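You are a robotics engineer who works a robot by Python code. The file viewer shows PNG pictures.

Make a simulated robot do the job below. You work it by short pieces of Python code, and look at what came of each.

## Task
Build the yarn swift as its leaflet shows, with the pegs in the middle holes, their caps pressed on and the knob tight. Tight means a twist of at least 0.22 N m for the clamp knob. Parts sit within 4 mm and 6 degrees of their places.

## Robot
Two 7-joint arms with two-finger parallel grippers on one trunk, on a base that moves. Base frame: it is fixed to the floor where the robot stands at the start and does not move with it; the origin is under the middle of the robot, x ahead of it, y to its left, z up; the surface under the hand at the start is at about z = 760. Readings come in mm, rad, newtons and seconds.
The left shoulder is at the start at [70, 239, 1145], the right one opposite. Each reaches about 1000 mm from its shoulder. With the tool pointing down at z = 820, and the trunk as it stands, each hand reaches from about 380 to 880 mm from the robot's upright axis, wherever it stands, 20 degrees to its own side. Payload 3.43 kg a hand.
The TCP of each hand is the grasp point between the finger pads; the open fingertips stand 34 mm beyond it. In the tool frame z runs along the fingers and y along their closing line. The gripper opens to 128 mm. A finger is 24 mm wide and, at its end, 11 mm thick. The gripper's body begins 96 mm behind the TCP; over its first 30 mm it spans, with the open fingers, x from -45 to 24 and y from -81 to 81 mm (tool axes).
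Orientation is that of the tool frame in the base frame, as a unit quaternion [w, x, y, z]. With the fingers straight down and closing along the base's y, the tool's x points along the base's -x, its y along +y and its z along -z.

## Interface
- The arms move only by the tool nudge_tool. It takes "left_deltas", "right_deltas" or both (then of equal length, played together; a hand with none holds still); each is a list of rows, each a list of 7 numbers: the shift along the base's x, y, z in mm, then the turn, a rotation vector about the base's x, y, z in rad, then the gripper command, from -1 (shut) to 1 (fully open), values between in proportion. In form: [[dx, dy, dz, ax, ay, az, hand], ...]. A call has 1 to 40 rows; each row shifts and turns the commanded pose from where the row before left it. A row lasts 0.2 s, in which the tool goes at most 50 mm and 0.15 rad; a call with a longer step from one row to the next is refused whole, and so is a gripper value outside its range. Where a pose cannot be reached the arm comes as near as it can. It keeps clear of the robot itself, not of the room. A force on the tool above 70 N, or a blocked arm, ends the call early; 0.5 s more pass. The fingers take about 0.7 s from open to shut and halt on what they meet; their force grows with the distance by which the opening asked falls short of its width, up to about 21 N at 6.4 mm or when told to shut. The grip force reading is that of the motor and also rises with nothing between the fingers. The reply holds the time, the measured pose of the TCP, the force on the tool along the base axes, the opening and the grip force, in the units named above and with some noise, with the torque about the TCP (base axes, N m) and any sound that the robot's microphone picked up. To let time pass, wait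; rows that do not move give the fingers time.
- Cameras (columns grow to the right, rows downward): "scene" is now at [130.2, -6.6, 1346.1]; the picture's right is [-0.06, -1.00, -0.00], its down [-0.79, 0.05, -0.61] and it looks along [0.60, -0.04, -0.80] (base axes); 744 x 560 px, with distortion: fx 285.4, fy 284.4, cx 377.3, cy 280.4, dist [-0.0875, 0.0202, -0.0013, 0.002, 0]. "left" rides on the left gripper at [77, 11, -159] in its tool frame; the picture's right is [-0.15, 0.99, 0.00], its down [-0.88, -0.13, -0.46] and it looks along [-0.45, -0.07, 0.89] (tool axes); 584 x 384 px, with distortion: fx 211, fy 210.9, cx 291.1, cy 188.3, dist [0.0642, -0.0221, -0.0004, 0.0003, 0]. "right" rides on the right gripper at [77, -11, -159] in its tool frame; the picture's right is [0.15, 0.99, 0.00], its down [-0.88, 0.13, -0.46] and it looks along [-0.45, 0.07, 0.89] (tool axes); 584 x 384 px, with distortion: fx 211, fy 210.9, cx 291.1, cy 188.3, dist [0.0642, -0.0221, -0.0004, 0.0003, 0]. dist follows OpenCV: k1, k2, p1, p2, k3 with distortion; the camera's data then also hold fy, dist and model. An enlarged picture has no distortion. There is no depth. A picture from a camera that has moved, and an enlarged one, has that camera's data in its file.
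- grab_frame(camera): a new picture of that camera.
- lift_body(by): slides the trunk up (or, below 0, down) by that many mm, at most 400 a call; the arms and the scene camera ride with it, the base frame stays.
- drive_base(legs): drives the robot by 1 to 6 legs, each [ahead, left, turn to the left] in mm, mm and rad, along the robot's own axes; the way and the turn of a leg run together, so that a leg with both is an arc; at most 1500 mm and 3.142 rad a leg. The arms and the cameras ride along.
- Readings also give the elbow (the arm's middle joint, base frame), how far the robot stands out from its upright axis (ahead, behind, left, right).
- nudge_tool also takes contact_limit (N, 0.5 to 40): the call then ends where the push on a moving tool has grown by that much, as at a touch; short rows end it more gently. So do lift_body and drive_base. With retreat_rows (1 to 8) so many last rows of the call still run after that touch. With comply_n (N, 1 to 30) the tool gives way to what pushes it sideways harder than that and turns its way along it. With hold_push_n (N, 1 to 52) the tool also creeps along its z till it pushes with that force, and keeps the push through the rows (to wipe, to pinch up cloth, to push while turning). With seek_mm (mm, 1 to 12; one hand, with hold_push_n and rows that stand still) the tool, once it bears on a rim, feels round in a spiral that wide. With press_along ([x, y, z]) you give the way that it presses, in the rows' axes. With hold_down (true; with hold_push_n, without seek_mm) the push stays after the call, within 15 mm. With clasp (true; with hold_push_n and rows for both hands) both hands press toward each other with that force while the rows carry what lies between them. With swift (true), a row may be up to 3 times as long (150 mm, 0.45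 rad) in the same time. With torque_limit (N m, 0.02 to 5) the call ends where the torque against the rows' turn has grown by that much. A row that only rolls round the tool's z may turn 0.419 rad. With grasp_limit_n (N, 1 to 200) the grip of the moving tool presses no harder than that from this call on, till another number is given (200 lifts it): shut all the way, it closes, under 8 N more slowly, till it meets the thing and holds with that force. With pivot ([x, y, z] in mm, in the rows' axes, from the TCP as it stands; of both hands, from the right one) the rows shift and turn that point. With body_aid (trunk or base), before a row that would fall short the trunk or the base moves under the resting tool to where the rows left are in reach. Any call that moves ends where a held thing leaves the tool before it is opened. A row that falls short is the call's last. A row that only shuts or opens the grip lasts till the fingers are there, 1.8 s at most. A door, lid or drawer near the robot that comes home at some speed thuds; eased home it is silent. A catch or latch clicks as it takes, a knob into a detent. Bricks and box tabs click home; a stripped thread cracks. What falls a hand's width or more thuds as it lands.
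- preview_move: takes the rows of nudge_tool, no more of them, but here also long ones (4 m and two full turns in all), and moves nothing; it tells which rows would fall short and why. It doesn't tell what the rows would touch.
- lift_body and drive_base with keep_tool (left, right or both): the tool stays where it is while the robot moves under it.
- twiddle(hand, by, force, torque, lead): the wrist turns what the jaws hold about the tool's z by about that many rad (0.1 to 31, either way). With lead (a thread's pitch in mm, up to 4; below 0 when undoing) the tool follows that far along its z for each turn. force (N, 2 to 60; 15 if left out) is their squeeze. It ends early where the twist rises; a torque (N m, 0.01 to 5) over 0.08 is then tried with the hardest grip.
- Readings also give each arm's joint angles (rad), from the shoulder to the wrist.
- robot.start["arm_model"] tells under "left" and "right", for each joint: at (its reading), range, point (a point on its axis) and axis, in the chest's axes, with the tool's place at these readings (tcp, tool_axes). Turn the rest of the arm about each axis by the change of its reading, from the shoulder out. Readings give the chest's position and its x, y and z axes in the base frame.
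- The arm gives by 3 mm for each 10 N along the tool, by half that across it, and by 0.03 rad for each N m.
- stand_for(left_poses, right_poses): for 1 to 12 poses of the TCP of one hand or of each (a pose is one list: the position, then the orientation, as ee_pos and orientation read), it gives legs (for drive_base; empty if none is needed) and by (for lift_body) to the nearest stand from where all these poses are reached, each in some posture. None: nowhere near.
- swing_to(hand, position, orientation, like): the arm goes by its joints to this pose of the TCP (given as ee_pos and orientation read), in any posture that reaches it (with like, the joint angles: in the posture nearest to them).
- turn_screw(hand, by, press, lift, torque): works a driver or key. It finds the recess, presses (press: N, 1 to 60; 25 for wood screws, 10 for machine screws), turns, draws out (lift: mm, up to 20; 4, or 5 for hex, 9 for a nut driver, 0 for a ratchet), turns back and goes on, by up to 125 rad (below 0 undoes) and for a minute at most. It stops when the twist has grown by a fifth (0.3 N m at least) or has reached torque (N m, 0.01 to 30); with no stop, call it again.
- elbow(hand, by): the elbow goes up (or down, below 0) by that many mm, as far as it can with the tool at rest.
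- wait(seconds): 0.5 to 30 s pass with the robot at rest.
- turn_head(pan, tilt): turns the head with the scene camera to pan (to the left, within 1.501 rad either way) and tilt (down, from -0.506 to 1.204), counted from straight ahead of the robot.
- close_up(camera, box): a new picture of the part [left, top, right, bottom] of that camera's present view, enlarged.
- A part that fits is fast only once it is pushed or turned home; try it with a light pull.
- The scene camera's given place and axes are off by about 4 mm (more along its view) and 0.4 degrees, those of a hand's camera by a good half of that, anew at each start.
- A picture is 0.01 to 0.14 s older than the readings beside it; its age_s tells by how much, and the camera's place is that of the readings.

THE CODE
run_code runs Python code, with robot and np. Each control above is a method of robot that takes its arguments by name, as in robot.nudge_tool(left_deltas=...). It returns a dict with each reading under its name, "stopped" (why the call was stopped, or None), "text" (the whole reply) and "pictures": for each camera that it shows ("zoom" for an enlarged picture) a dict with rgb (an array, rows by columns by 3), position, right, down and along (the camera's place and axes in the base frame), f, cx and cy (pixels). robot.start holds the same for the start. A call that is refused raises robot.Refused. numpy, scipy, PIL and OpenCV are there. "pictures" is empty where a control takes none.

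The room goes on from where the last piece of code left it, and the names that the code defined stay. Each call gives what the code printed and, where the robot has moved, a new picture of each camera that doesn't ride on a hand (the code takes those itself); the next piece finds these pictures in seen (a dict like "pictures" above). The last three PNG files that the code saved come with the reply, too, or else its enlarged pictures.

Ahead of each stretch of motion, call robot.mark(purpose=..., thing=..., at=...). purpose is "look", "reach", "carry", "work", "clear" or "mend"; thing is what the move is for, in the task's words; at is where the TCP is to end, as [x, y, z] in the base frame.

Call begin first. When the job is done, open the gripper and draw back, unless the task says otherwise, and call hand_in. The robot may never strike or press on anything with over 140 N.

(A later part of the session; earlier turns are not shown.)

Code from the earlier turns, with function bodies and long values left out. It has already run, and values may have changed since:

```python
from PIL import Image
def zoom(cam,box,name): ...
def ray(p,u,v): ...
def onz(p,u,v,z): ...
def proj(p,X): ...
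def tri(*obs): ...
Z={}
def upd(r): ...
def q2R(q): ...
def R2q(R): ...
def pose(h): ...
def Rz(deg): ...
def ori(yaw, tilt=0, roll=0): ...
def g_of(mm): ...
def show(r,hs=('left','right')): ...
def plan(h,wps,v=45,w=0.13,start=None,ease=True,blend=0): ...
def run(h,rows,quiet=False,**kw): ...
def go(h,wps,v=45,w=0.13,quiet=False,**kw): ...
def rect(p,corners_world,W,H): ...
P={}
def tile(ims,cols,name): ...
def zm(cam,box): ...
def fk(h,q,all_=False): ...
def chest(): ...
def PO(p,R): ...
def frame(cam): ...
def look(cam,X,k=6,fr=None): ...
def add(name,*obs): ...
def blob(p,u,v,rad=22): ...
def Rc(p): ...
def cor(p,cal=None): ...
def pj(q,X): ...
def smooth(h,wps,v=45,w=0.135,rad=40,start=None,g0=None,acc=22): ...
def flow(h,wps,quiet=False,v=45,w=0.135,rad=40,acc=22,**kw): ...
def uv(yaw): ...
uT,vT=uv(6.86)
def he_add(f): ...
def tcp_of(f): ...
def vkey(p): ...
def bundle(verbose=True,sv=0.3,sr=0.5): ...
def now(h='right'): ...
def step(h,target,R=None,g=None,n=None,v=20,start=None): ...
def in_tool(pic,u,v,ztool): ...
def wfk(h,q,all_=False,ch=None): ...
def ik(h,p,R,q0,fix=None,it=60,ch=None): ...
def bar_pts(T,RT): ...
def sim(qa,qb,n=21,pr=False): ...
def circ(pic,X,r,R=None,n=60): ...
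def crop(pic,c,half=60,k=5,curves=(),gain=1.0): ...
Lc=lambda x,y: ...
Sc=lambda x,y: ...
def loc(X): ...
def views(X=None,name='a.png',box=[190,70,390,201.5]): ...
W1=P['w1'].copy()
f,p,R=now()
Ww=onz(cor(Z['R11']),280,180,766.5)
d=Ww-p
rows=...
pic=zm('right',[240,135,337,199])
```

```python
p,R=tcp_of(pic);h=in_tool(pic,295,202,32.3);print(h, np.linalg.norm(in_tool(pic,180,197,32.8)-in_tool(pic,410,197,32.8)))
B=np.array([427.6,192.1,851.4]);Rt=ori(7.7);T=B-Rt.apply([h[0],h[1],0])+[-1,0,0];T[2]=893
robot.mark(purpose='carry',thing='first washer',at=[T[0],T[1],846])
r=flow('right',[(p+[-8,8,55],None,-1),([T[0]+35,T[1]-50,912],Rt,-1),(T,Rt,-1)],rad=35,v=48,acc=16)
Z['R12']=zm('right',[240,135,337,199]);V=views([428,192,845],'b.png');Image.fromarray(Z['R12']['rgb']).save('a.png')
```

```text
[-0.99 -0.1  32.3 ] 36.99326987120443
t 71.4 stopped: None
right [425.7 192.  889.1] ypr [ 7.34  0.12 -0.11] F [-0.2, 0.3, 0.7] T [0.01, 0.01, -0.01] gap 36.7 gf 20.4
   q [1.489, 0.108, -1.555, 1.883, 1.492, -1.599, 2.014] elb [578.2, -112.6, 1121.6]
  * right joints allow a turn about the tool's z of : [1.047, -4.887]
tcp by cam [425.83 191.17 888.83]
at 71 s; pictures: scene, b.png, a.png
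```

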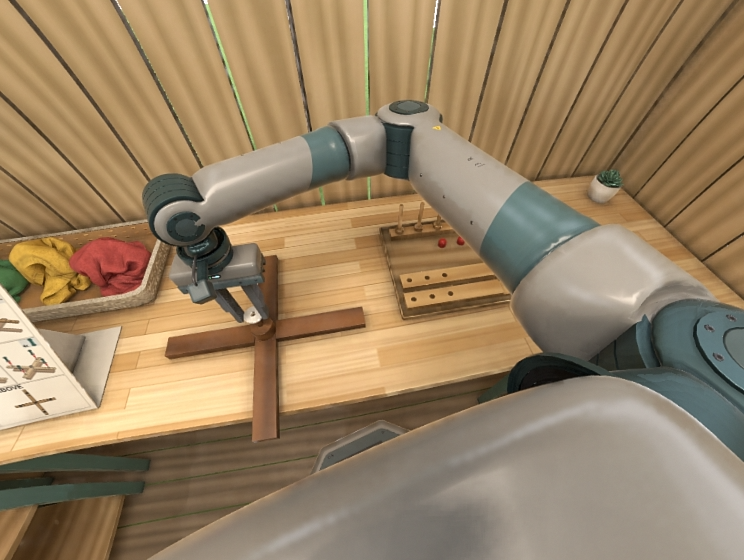

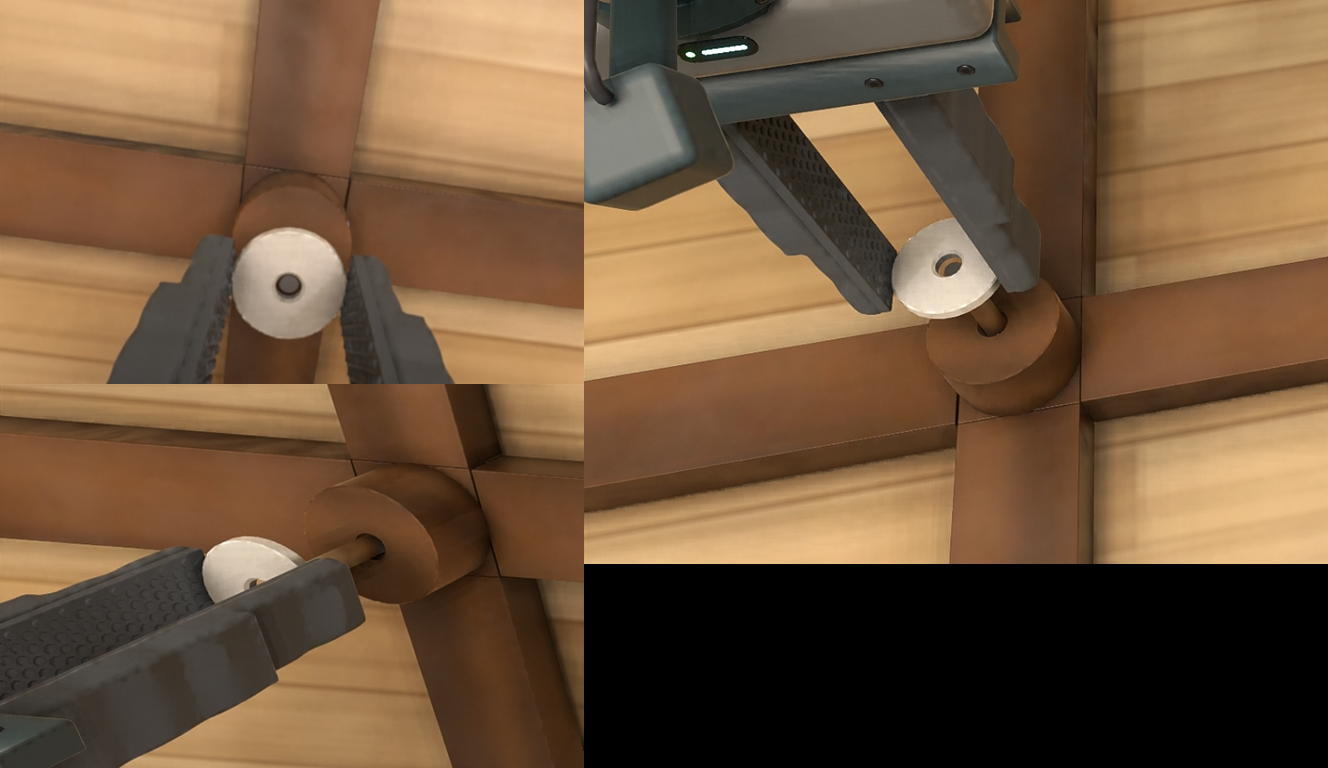

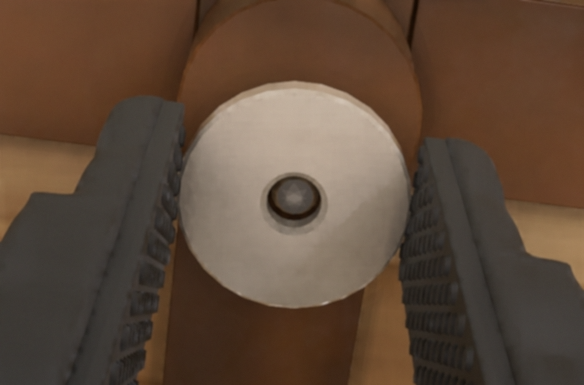

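```python
rows=[[0.6,0,-2,0,0,0,-1],[0,0,-3,0,0,0,-1]]+[[0,0,-5,0,0,0,-1]]*7+[[0,0,-2,0,0,0,-1]]*2
r=run('right',rows,contact_limit=5)
V=views([428,192,830])
```

```text
t 72.7 stopped: stopped in row 4 (right hand): the force on the tool changed by as much as was asked; the commanded pose now lies on the row's line, as far along as the tool got
right [426.8 190.9 886.3] ypr [7.34 0.1  0.24] F [-0.7, 1.6, -1.2] T [0.03, 0.02, -0.03] gap 36.7 gf 20.9
   q [1.484, 0.113, -1.557, 1.883, 1.487, -1.597, 2.011] elb [577.6, -113.3, 1120.1]
  * right joints allow a turn about the tool's z of : [1.047, -4.887]
  * stopped in row 4 (right hand) : the force on the tool changed by as much as was asked; the commanded pose now lies on the row's line, as far along as the tool got
tcp by cam [426.84 191.31 885.79]
at 73 s; pictures: scene, a.png
```

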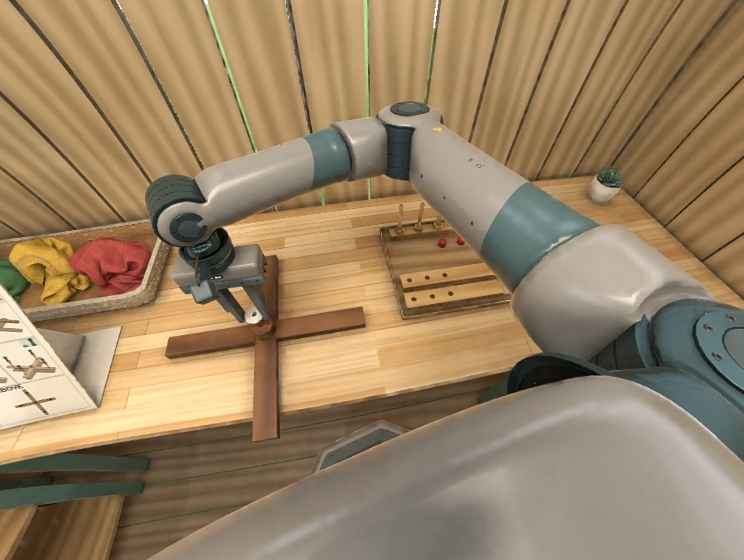

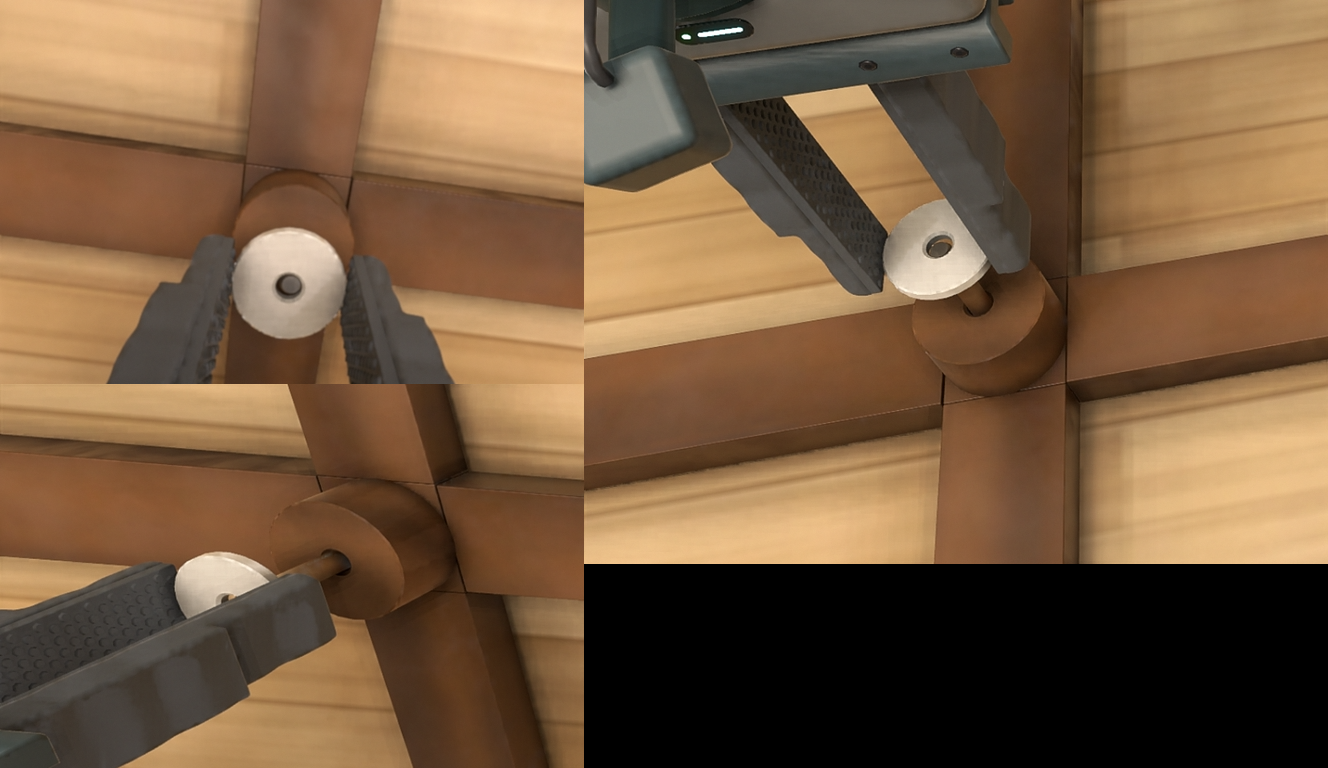

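```python
pic=zm('right',[240,135,337,199]);p,R=tcp_of(pic);Hw=p+R.apply(in_tool(pic,295,202,32.3));print(Hw)
Bh=np.array([Hw[0],Hw[1],B[2]])
tile([crop(pic,(295,200),gain=1.3),crop(pic,(295,200),curves=[(circ(pic,Hw,5.3),(0,255,0)),(circ(pic,Bh,3.0),(0,0,255))],gain=1.3)],2,'a.png')
```

```text
[427.81 191.38 853.49]
at 73 s; pictures: a.png
```

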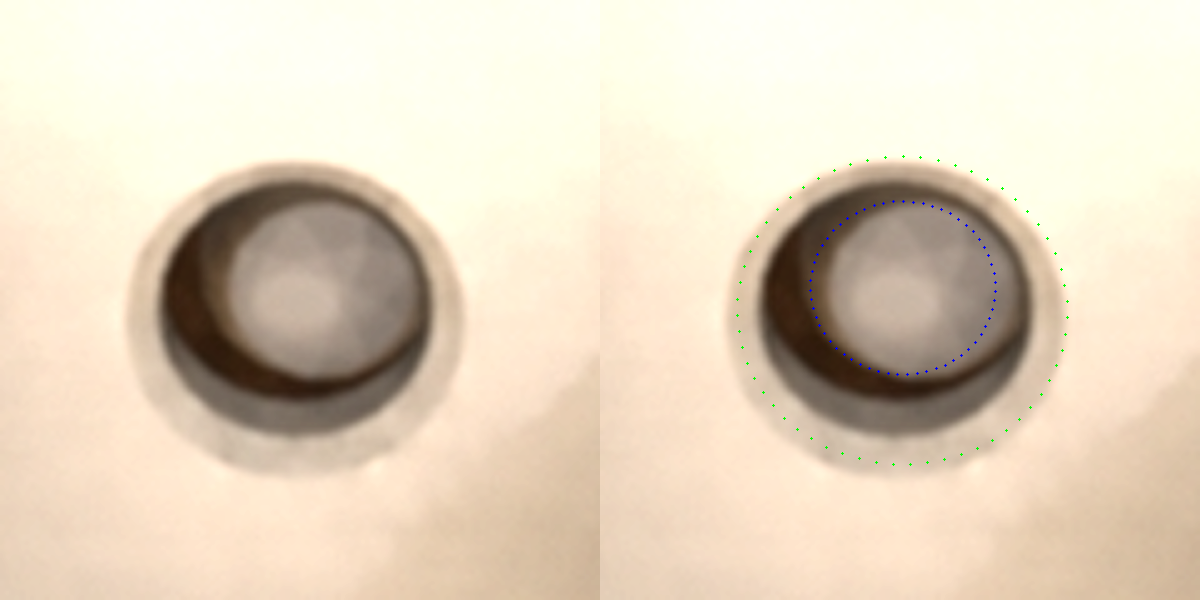

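```python
rows=[[-0.3,1.0,0,0,0,0,-1],[0,0,-2,0,0,0,-1],[0,0,-3,0,0,0,-1]]+[[0,0,-5,0,0,0,-1]]*6+[[0,0,-2,0,0,0,-1]]*3
r=run('right',rows,contact_limit=6)
V=views([428,192,830])
```

```text
t 75.5 stopped: None
right [426.  192.5 846.3] ypr [ 7.34 -0.11 -0.01] F [0.9, -0.3, 1.7] T [-0.04, -0.06, 0.01] gap 36.7 gf 20.5
   q [1.426, 0.108, -1.604, 1.866, 1.415, -1.564, 2.002] elb [571.9, -114.9, 1092.2]
  * right joints allow a turn about the tool's z of : [1.047, -4.887]
tcp by cam [425.77 191.94 846.14]
at 76 s; pictures: scene, a.png
```

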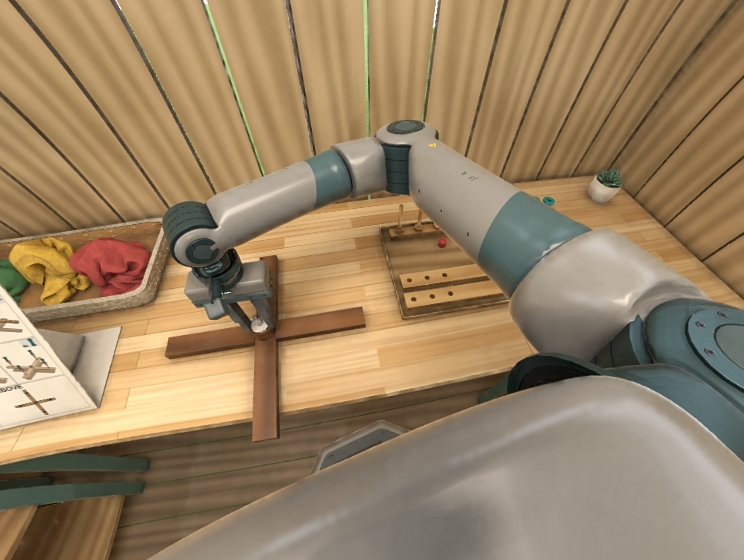

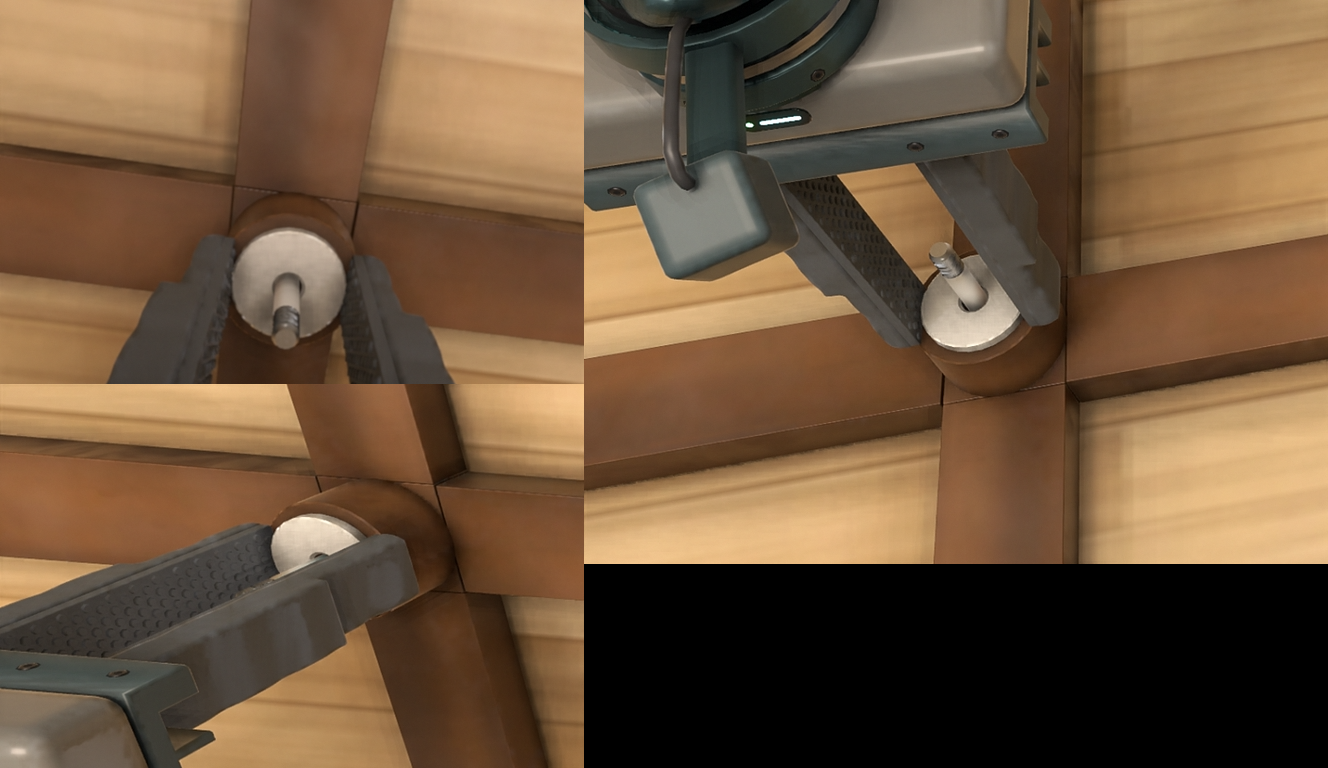

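```python
robot.mark(purpose='clear',thing='first washer',at=[426,192,905])
r=run('right',[[0,0,0.7,0,0,0,g_of(46)],[0,0,2,0,0,0,g_of(48)]],quiet=True)
p,R=pose('right');G=P['hl'].copy();G[2]=800.5
robot.mark(purpose='reach',thing='lower arm',at=G.tolist())
r=flow('right',[(p+[0,0,70],ori(7.7),g_of(48)),([G[0]-3,G[1]+35,880],ori(96.86),g_of(44)),([G[0],G[1],835],ori(96.86),g_of(44))],rad=25,v=48,acc=18)
f,p,R=now();print(p)
Z['R13']=look('right',P['hl']);Z['R13w']=zm('right',[190,70,390,201.5]);Z['L13']=look('left',[428,192,820]);Z['S13']=look('scene',[428,192,820])
tile([Z['R13']['rgb'],Z['R13w']['rgb'],Z['L13']['rgb'],Z['S13']['rgb']],2,'a.png');print(pj(cor(Z['R13']),P['hl']))
```

```text
t 81.6 stopped: None
right [ 517.7 -380.5  836.8] ypr [97.06  0.38  0.43] F [0.1, -0.7, -0.7] T [-0.03, 0.01, -0.02] gap 44.9 gf 0.1
   q [1.281, 1.641, -1.529, 2.328, 1.414, -1.386, -0.621] elb [332.4, -653.7, 1141.9]
  * right joints allow a turn about the tool's z of : [3.491, -2.269]
[ 518.16 -380.49  837.38]
[283.63 187.55]
at 82 s; pictures: scene, a.png
```

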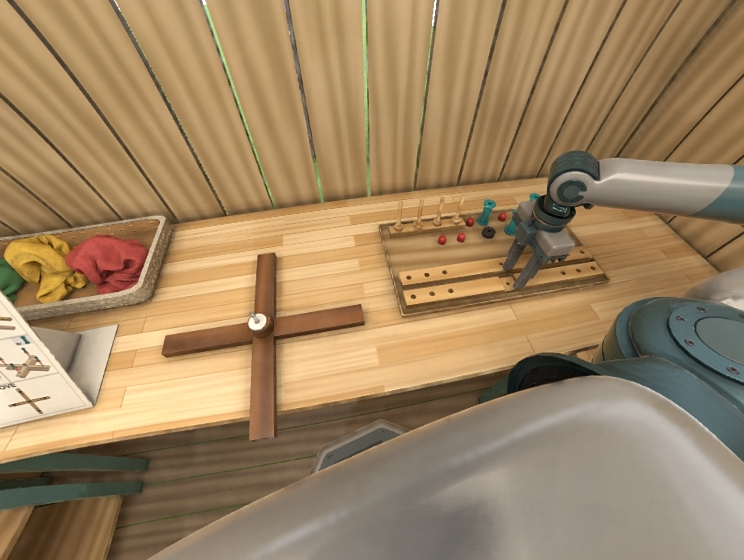

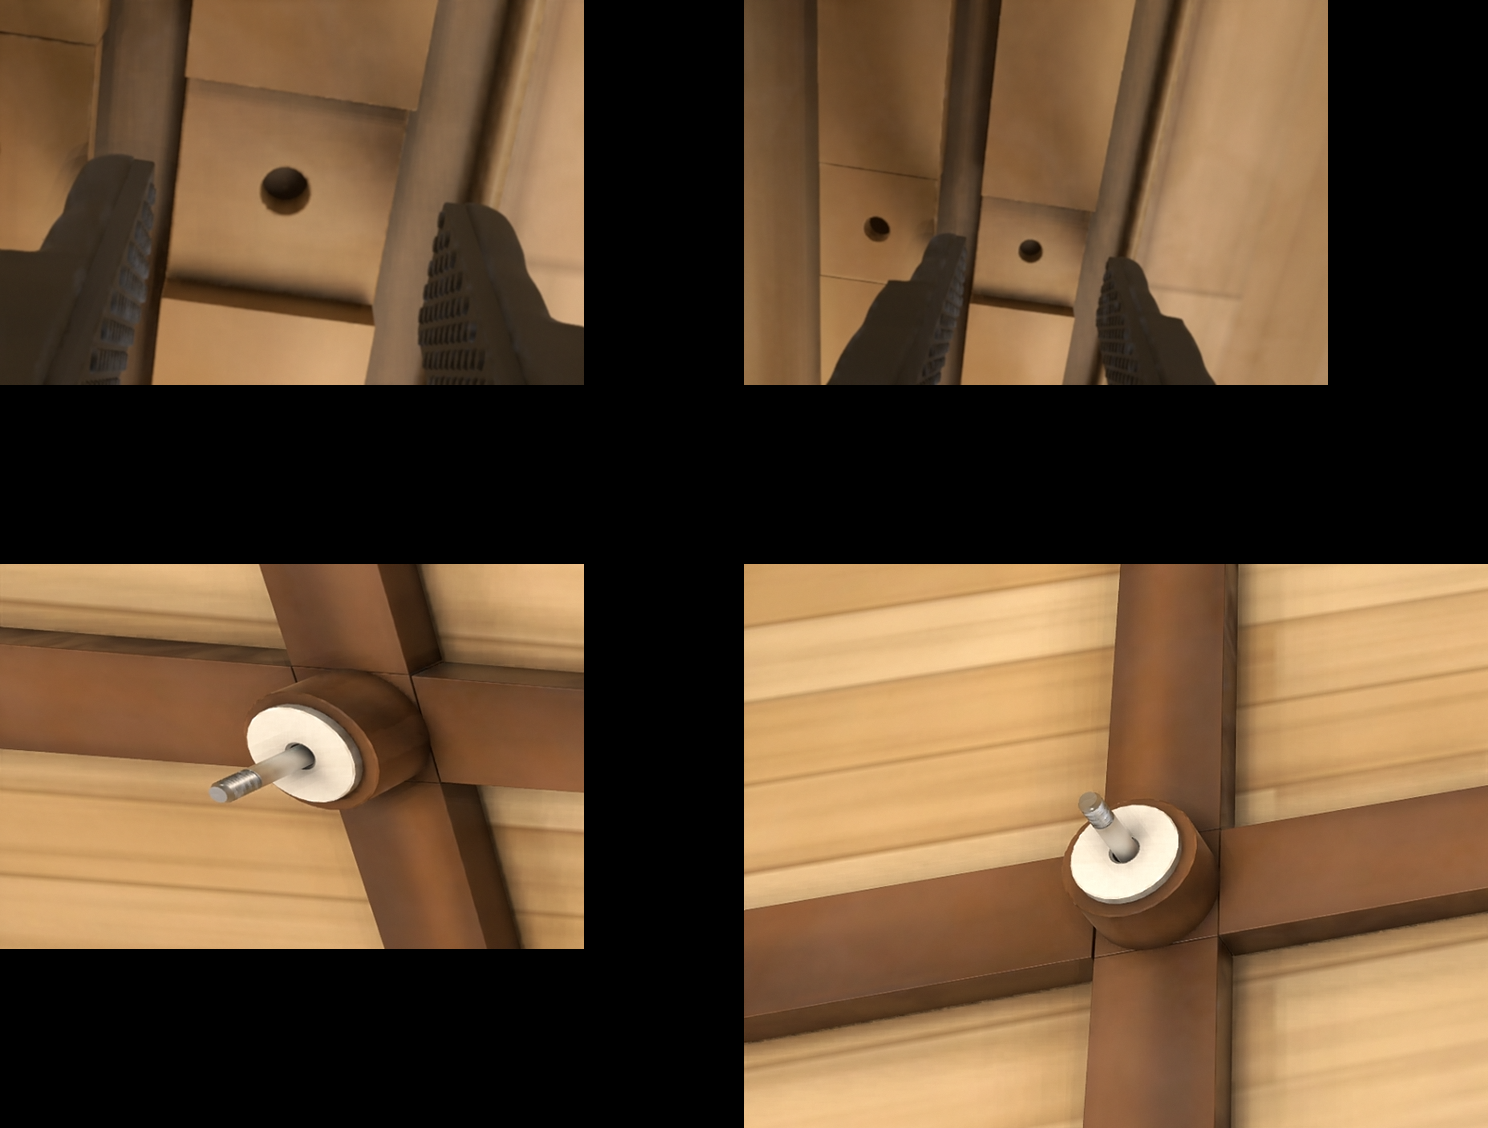

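```python
c=cor(Z['R13']);Hl=onz(c,285.5,190.5,772);print(Hl,P['hl'])
for uv_ in((188,77),(416,110),(163,297),(375,324)): print((onz(c,*uv_,780.7)-Hl)@np.array([vT,uT]).T)
print('rim',(onz(c,488,120,771)-Hl)@vT,'neighbour',(onz(c,93,100,780.7)-Hl)@vT)
print('washer top',tri((cor(Z['L13']),300,756-564),(cor(Z['S13']),1124-744,850-564)),'bolt',tri((cor(Z['L13']),218,793-564),(cor(Z['S13']),1090-744,801-564)))
G=np.array([Hl[0],Hl[1],800.3]);a=np.array([G[0],G[1],824])
rows=step('right',a,ori(96.86),g=g_of(43.5),n=2,start=(p,R))+step('right',G,g=g_of(43.5),n=4,start=(a,R))
r=run('right',rows,contact_limit=7)
pic=zm('right',[240,135,337,199]);he_add(pic);print(tcp_of(pic)[0]);Image.fromarray(pic['rgb']).save('a.png')
```

```text
[ 519.36 -380.88  772.  ] [ 519.8  -381.21  771.6 ]
[ 19.53 -20.21]
[-19.75 -20.33]
[19.71 20.6 ]
[-19.76  20.28]
rim -34.21497310343428 neighbour 35.13918424154317
washer top (array([427.43, 192.63, 815.83]), [0.2, 0.2]) bolt (array([427.81, 191.73, 851.85]), [0.25, 0.25])
t 83.5 stopped: None
right [ 520.2 -379.7  799.6] ypr [96.65 -0.24 -0.09] F [-0.9, 0.0, 0.3] T [0.03, 0.0, 0.01] gap 43.9 gf 0.1
   q [1.213, 1.62, -1.581, 2.299, 1.333, -1.278, -0.604] elb [339.8, -654.0, 1138.2]
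  * right joints allow a turn about the tool's z of : [3.491, -2.269]
[ 520.67 -379.86  799.25]
at 84 s; pictures: scene, a.png
```

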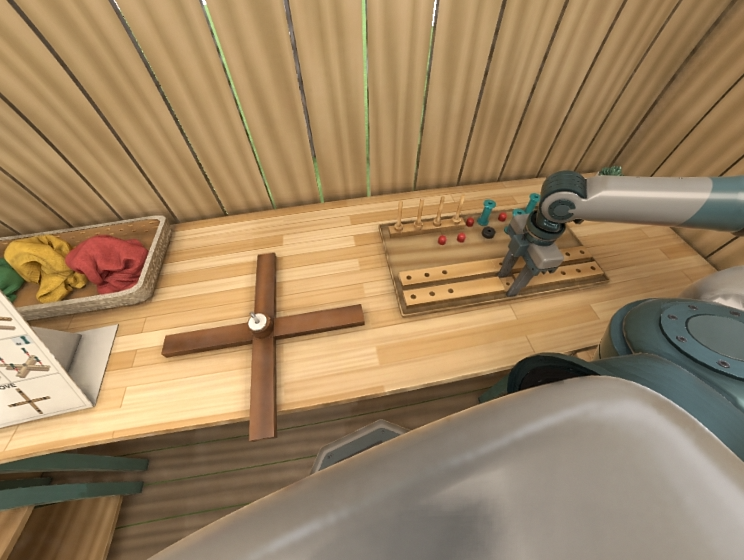

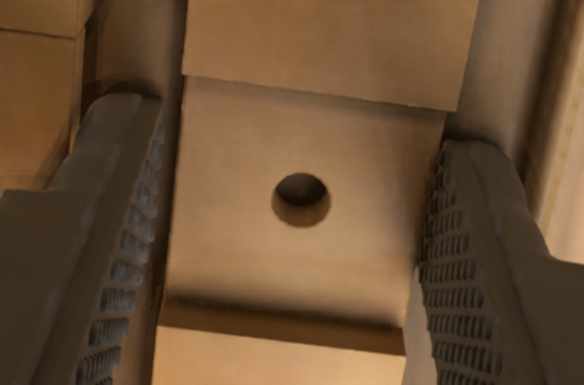

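```python
r=run('right',[[-0.5,0,0,0,0,0,-1]],quiet=True);print(r['right_finger_gap'],r['right_contact_force'])
pic=zm('right',[240,135,337,199]);he_add(pic);p,R=tcp_of(pic);Image.fromarray(pic['rgb']).save('c.png')
B=np.array([427.7,192.0,851.5]);Rt=ori(97.73);T=B+np.array([0,0,0]);T[2]=896
robot.mark(purpose='carry',thing='lower arm',at=[T[0],T[1],850])
r=flow('right',[(p+[0,0,55],None,-1),([495,-230,912],Rt,-1),([T[0]+6,T[1]-45,912],Rt,-1),(T,Rt,-1)],rad=30,v=46,acc=14)
Z['R14']=zm('right',[240,135,337,199]);V=views([428,192,845],'b.png',box=[150,50,430,234]);Image.fromarray(Z['R14']['rgb']).save('a.png')
```

```text
40.0 [0.6, 1.6, 2.4]
t 89.2 stopped: None
right [427.4 188.4 895.1] ypr [97.95  0.24  0.1 ] F [0.1, 0.2, -2.0] T [0.02, 0.02, -0.01] gap 40.0 gf 20.6
   q [1.515, 0.115, -1.541, 1.887, 1.525, -1.611, 0.431] elb [579.9, -117.1, 1119.0]
  * right joints allow a turn about the tool's z of : [2.618, -3.316]
tcp by cam [428.67 188.04 896.1 ]
at 89 s; pictures: scene, c.png, b.png, a.png
```

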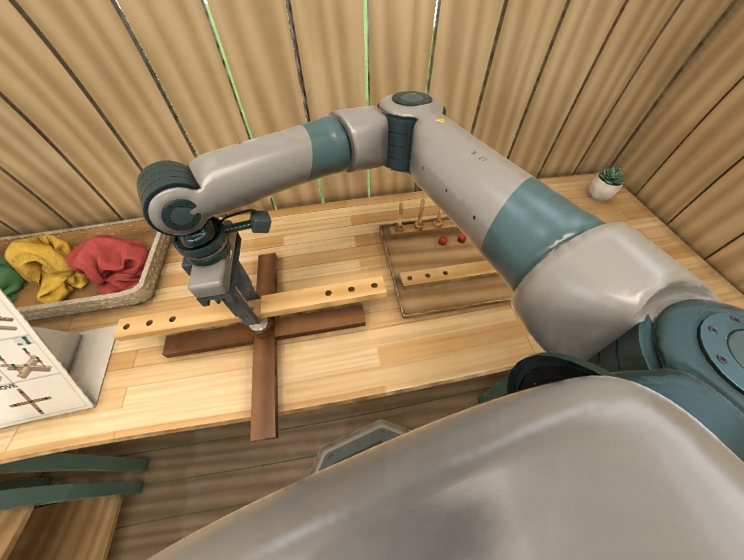

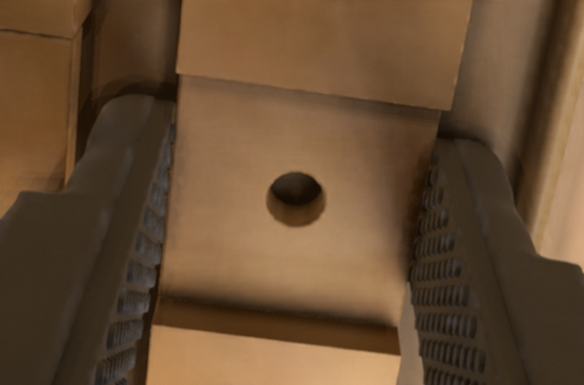

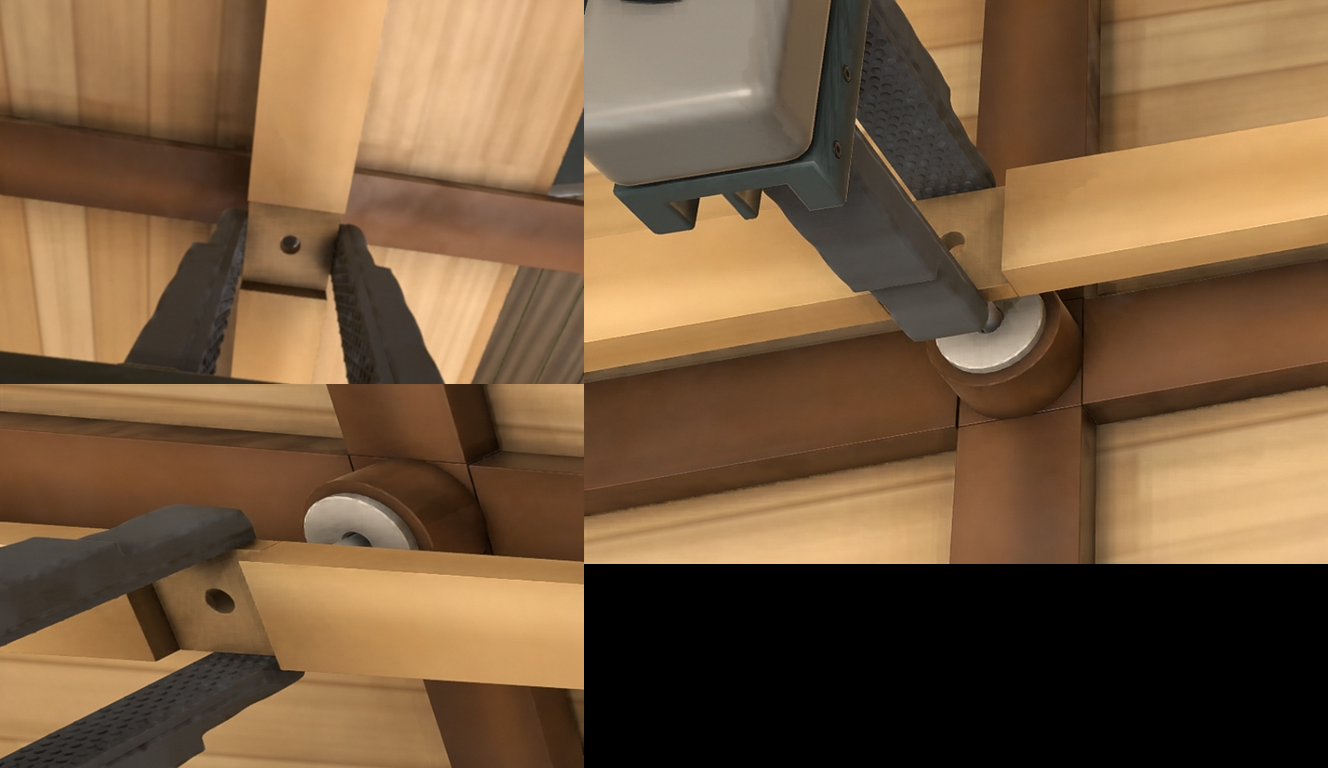

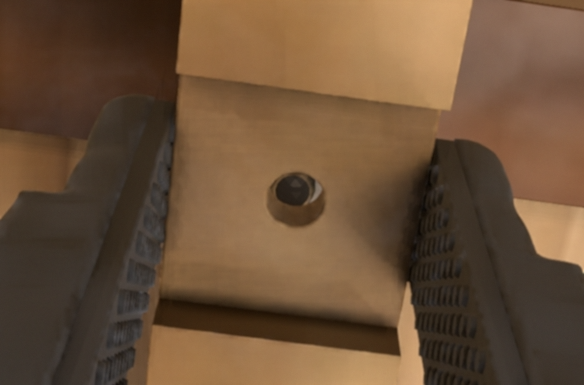

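```python
pic=Z['R14'];p,R=tcp_of(pic);hL=in_tool(pic,296.5,198.5,27.4);Hw=p+R.apply(hL);Bo=onz(cor(pic),293,187,B[2]);print(hL,Hw,Bo);d=Bo-Hw
r=run('right',[[float(d[0]),float(d[1]),-3,0,0,-0.002,-1],[0,0,-2.5,0,0,0,-1]])
pic=zm('right',[240,135,337,199]);he_add(pic);p,R=tcp_of(pic);Hw=p+R.apply(hL);print(p,Hw)
Bh=np.array([Hw[0],Hw[1],B[2]])
tile([crop(pic,(296,190),gain=1.6),crop(pic,(296,190),curves=[(circ(pic,Hw,4.7),(0,255,0)),(circ(pic,Hw-[0,0,8.7],4.7),(255,255,0)),(circ(pic,Bh,3.0),(0,0,255))],gain=1.6)],2,'a.png')
```

```text
[ 1.61 -0.31 27.4 ] [429.16 186.42 868.71] [428.58 191.12 851.5 ]
t 90.2 stopped: None
right [425.8 194.4 889.7] ypr [97.95  0.24  0.1 ] F [-0.1, 0.3, -2.4] T [0.02, -0.01, 0.05] gap 40.0 gf 21.0
   q [1.508, 0.101, -1.546, 1.871, 1.517, -1.606, 0.429] elb [575.2, -108.3, 1119.2]
  * right joints allow a turn about the tool's z of : [2.618, -3.316]
[426.97 194.74 891.08] [427.45 193.05 863.69]
at 90 s; pictures: scene, a.png
```

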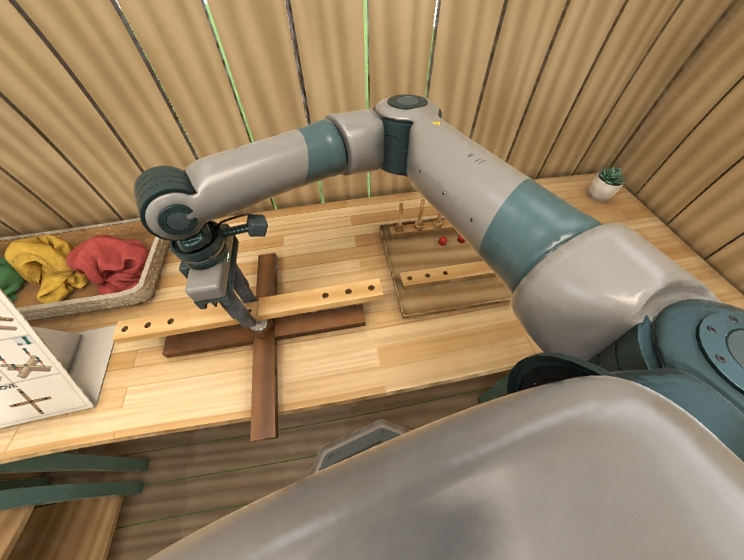

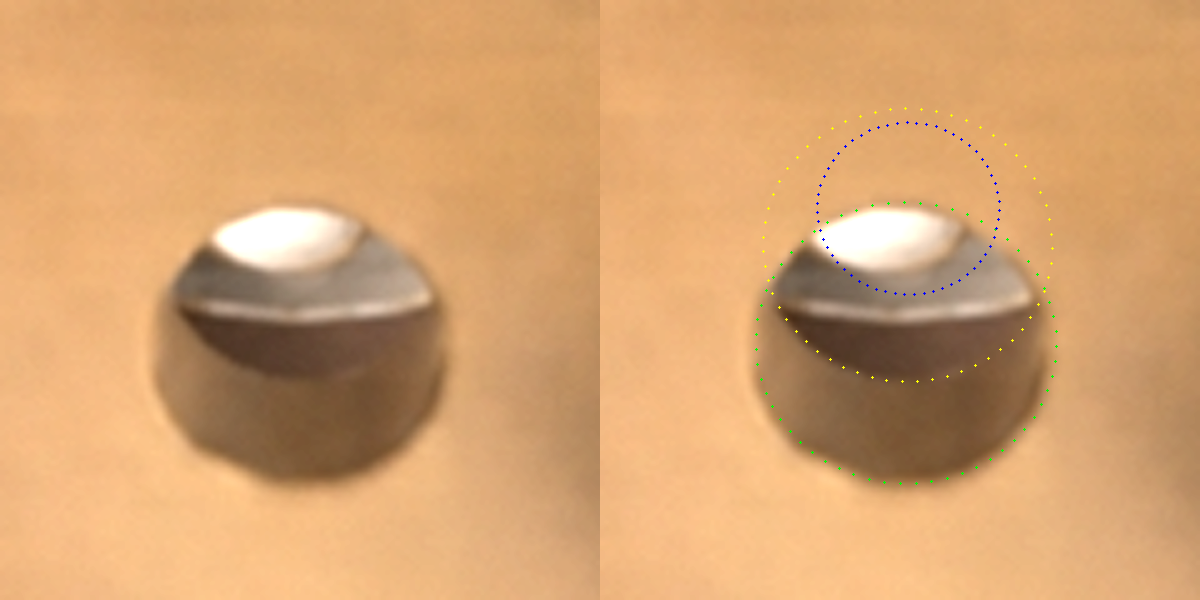

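```python
rows=[[0.8,-0.7,-1,0,0,0,-1],[0,0,-2,0,0,0,-1],[0,0,-3,0,0,0,-1]]+[[0,0,-5,0,0,0,-1]]*6+[[0,0,-2,0,0,0,-1]]*3
r=run('right',rows,contact_limit=7)
V=views([428,192,830])
```

```text
t 92.1 stopped: stopped in row 7 (right hand): the force on the tool changed by as much as was asked; the commanded pose now lies on the row's line, as far along as the tool got
right [428.9 193.7 874.1] ypr [97.95  0.39  0.27] F [-1.1, -1.8, -2.2] T [-0.01, 0.0, 0.02] gap 40.0 gf 21.1
   q [1.485, 0.103, -1.564, 1.862, 1.491, -1.593, 0.421] elb [575.3, -110.7, 1105.9]
  * right joints allow a turn about the tool's z of : [2.618, -3.316]
  * stopped in row 7 (right hand) : the force on the tool changed by as much as was asked; the commanded pose now lies on the row's line, as far along as the tool got
tcp by cam [429.13 193.41 874.2 ]
at 92 s; pictures: scene, a.png
```

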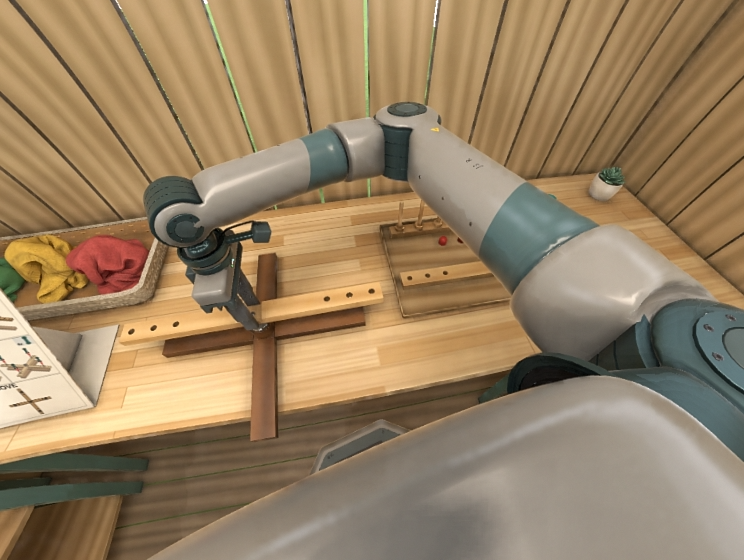

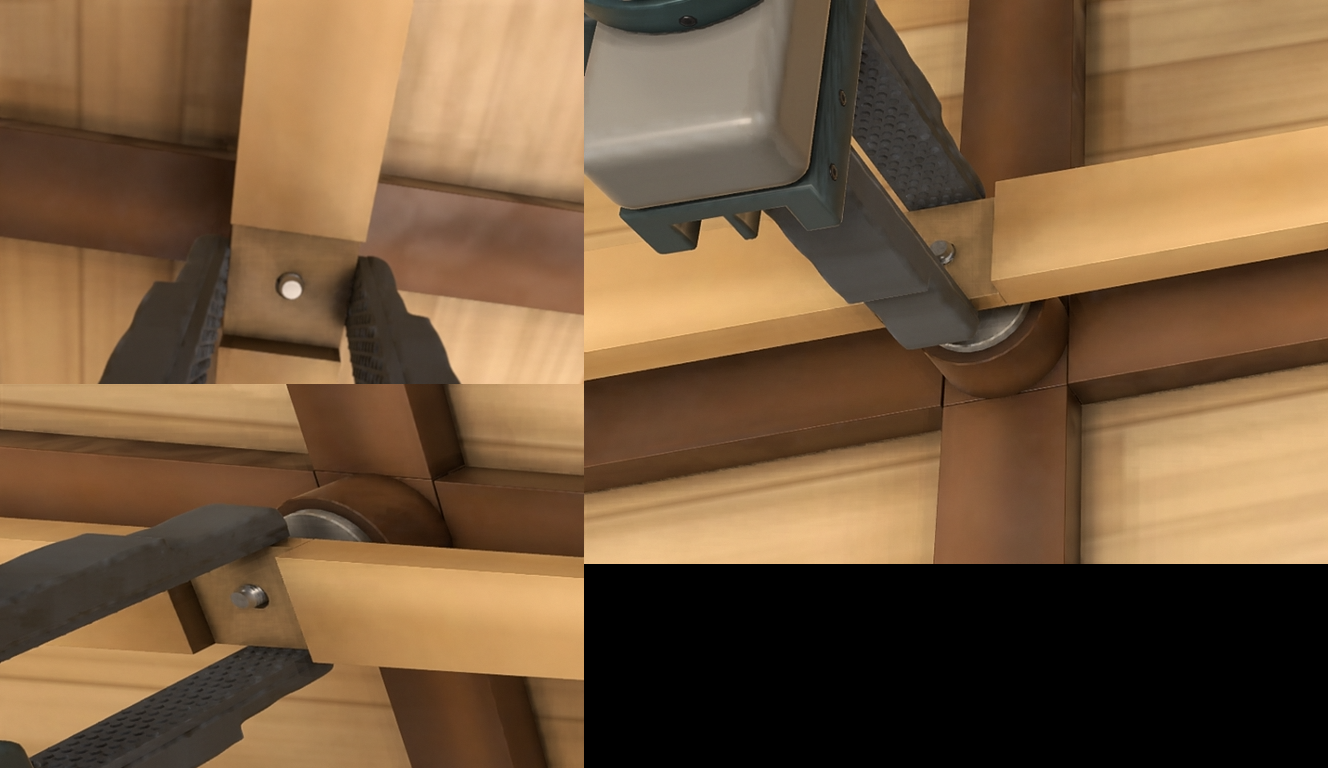

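```python
rows=[[-0.8,-0.7,0,0,0,0,-1],[0,0,-2,0,0,0,-1],[0,0,-3,0,0,0,-1]]+[[0,0,-5,0,0,0,-1]]*3+[[0,0,-2,0,0,0,-1]]*2
r=run('right',rows,contact_limit=9)
V=views([428,192,830])
```

```text
t 93.6 stopped: stopped in row 5 (right hand): the force on the tool changed by as much as was asked; the commanded pose now lies on the row's line, as far along as the tool got
right [428.4 193.6 874. ] ypr [97.95  0.24  0.1 ] F [0.9, -0.7, 0.0] T [-0.04, 0.01, 0.0] gap 40.0 gf 20.6
   q [1.484, 0.103, -1.564, 1.866, 1.487, -1.595, 0.424] elb [577.9, -113.3, 1106.9]
  * right joints allow a turn about the tool's z of : [2.618, -3.316]
  * stopped in row 5 (right hand) : the force on the tool changed by as much as was asked; the commanded pose now lies on the row's line, as far along as the tool got
tcp by cam [427.75 193.8  874.57]
at 94 s; pictures: scene, a.png
```

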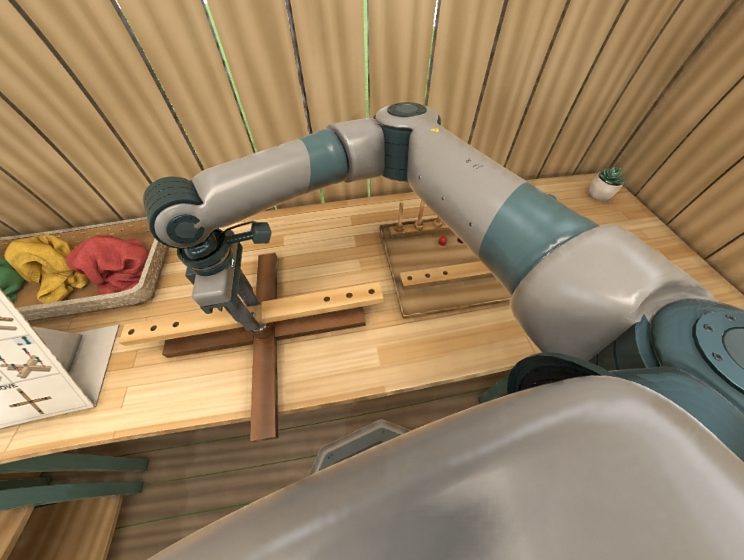

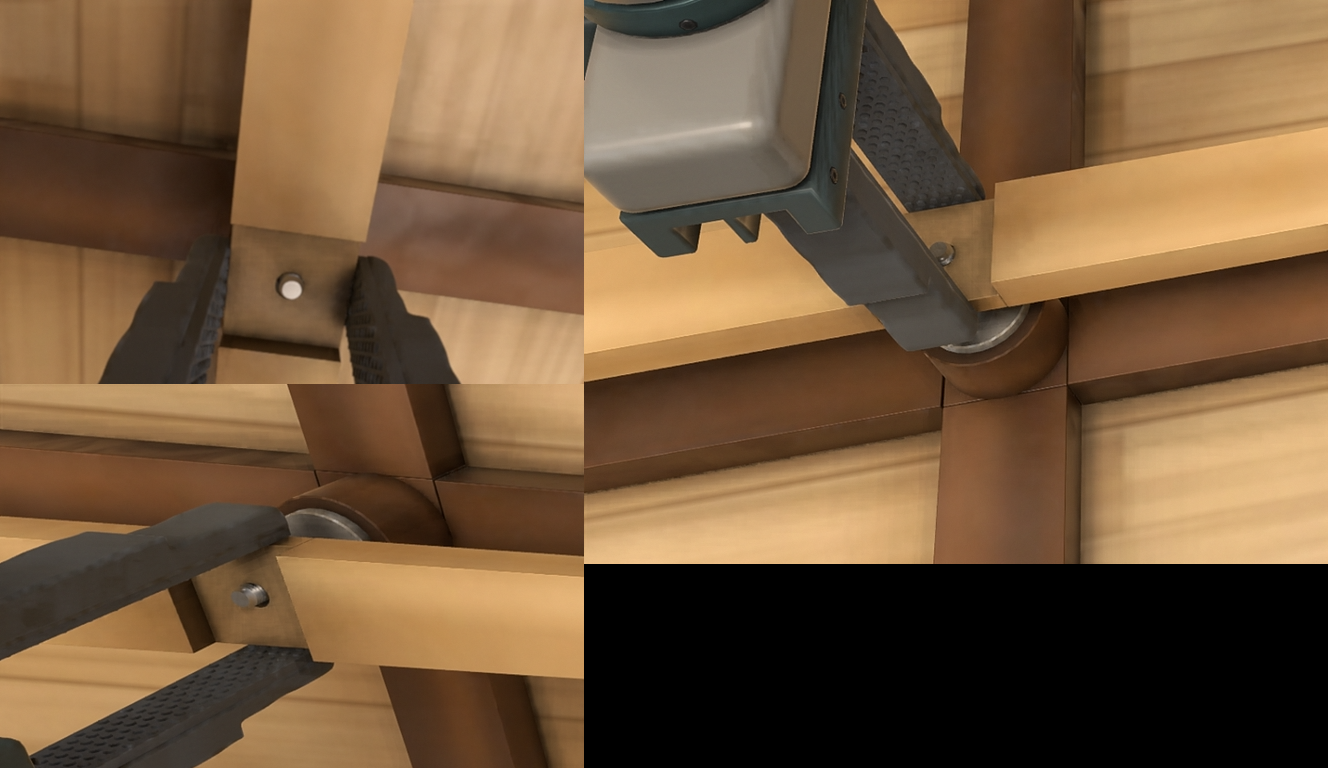

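```python
pic=zm('right',[240,135,337,199]);p,R=tcp_of(pic);Hw=p+R.apply(hL);print(p,Hw)
Bh=np.array([Hw[0],Hw[1],B[2]])
l=look('left',Hw);s=look('scene',Hw)
tile([crop(pic,(296,200),gain=1.6),crop(pic,(296,200),curves=[(circ(pic,Hw,4.7),(0,255,0)),(circ(pic,Bh,3.0),(0,0,255))],gain=1.6),crop(l,pj(cor(l),Hw),half=30,k=10,gain=1.4),crop(s,pj(cor(s),Hw),half=30,k=10,gain=1.4)],2,'a.png')
```

```text
[427.75 193.8  874.57] [428.27 192.12 847.18]
at 94 s; pictures: a.png
```

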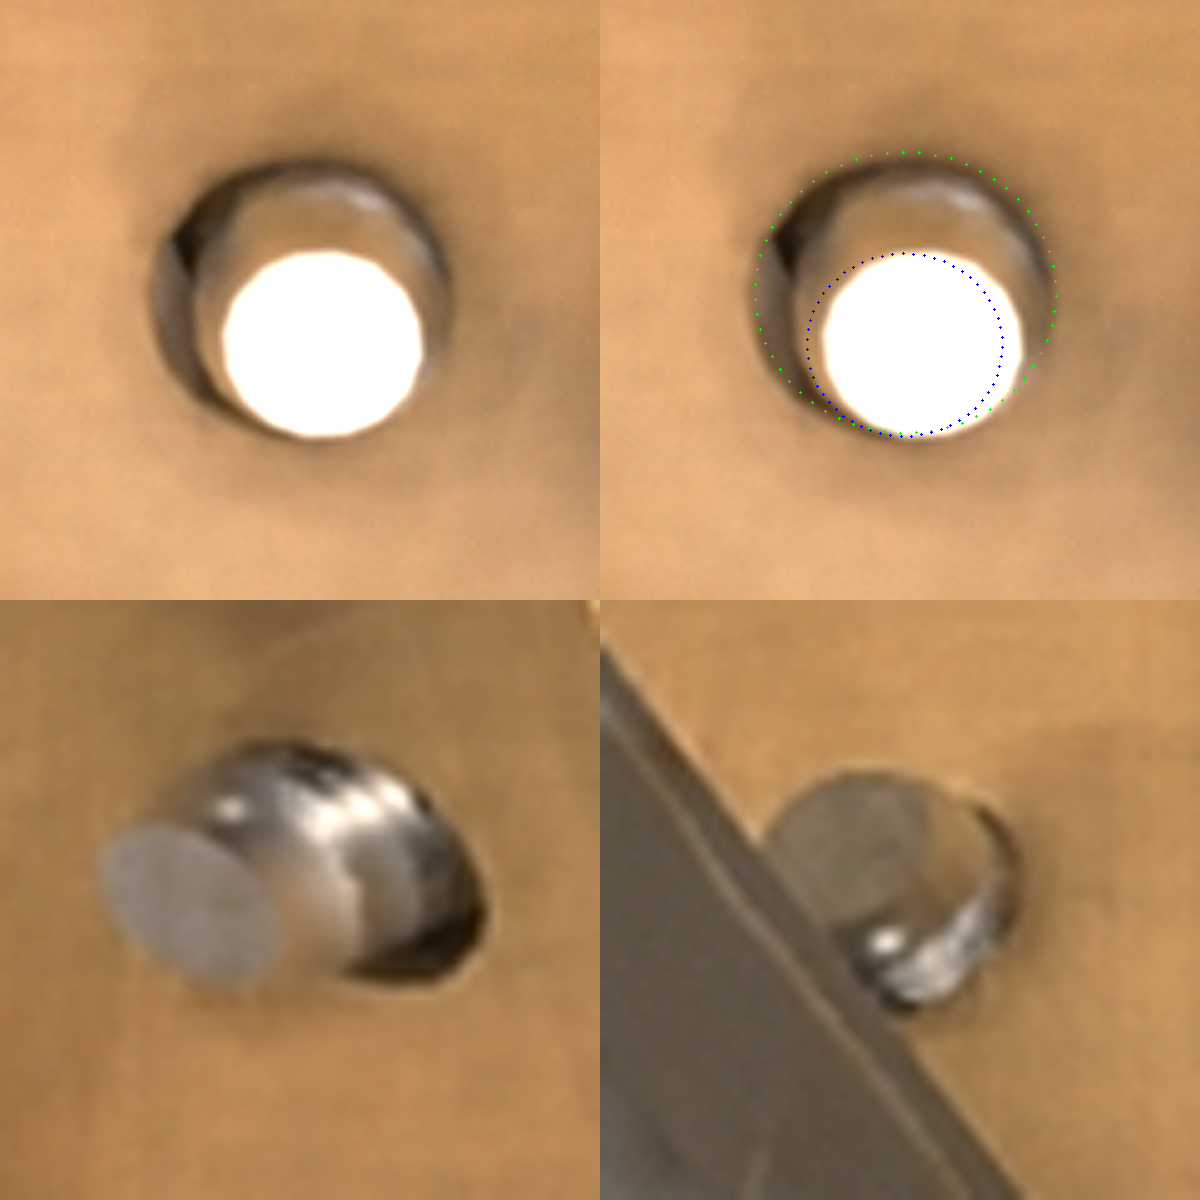

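```python
rows=[[-0.4,-0.1,1.2,0,0,0,-1],[-0.5,-0.1,0,0,0,0,-1],[0,0,-2,0,0,0,-1],[0,0,-3,0,0,0,-1]]+[[0,0,-5,0,0,0,-1]]*3+[[0,0,-2.5,0,0,0,-1]]*2
r=run('right',rows,contact_limit=9)
V=views([428,192,830])
```

```text
t 95.2 stopped: stopped in row 6 (right hand): the force on the tool changed by as much as was asked; the commanded pose now lies on the row's line, as far along as the tool got
right [426.2 193.3 873.7] ypr [97.95  0.31  0.18] F [1.0, -1.2, -3.6] T [-0.03, 0.0, -0.02] gap 40.0 gf 21.4
   q [1.482, 0.101, -1.562, 1.868, 1.487, -1.599, 0.428] elb [576.5, -111.0, 1107.5]
  * right joints allow a turn about the tool's z of : [2.618, -3.316]
  * stopped in row 6 (right hand) : the force on the tool changed by as much as was asked; the commanded pose now lies on the row's line, as far along as the tool got
tcp by cam [427.2  193.45 874.19]
at 95 s; pictures: scene, a.png
```

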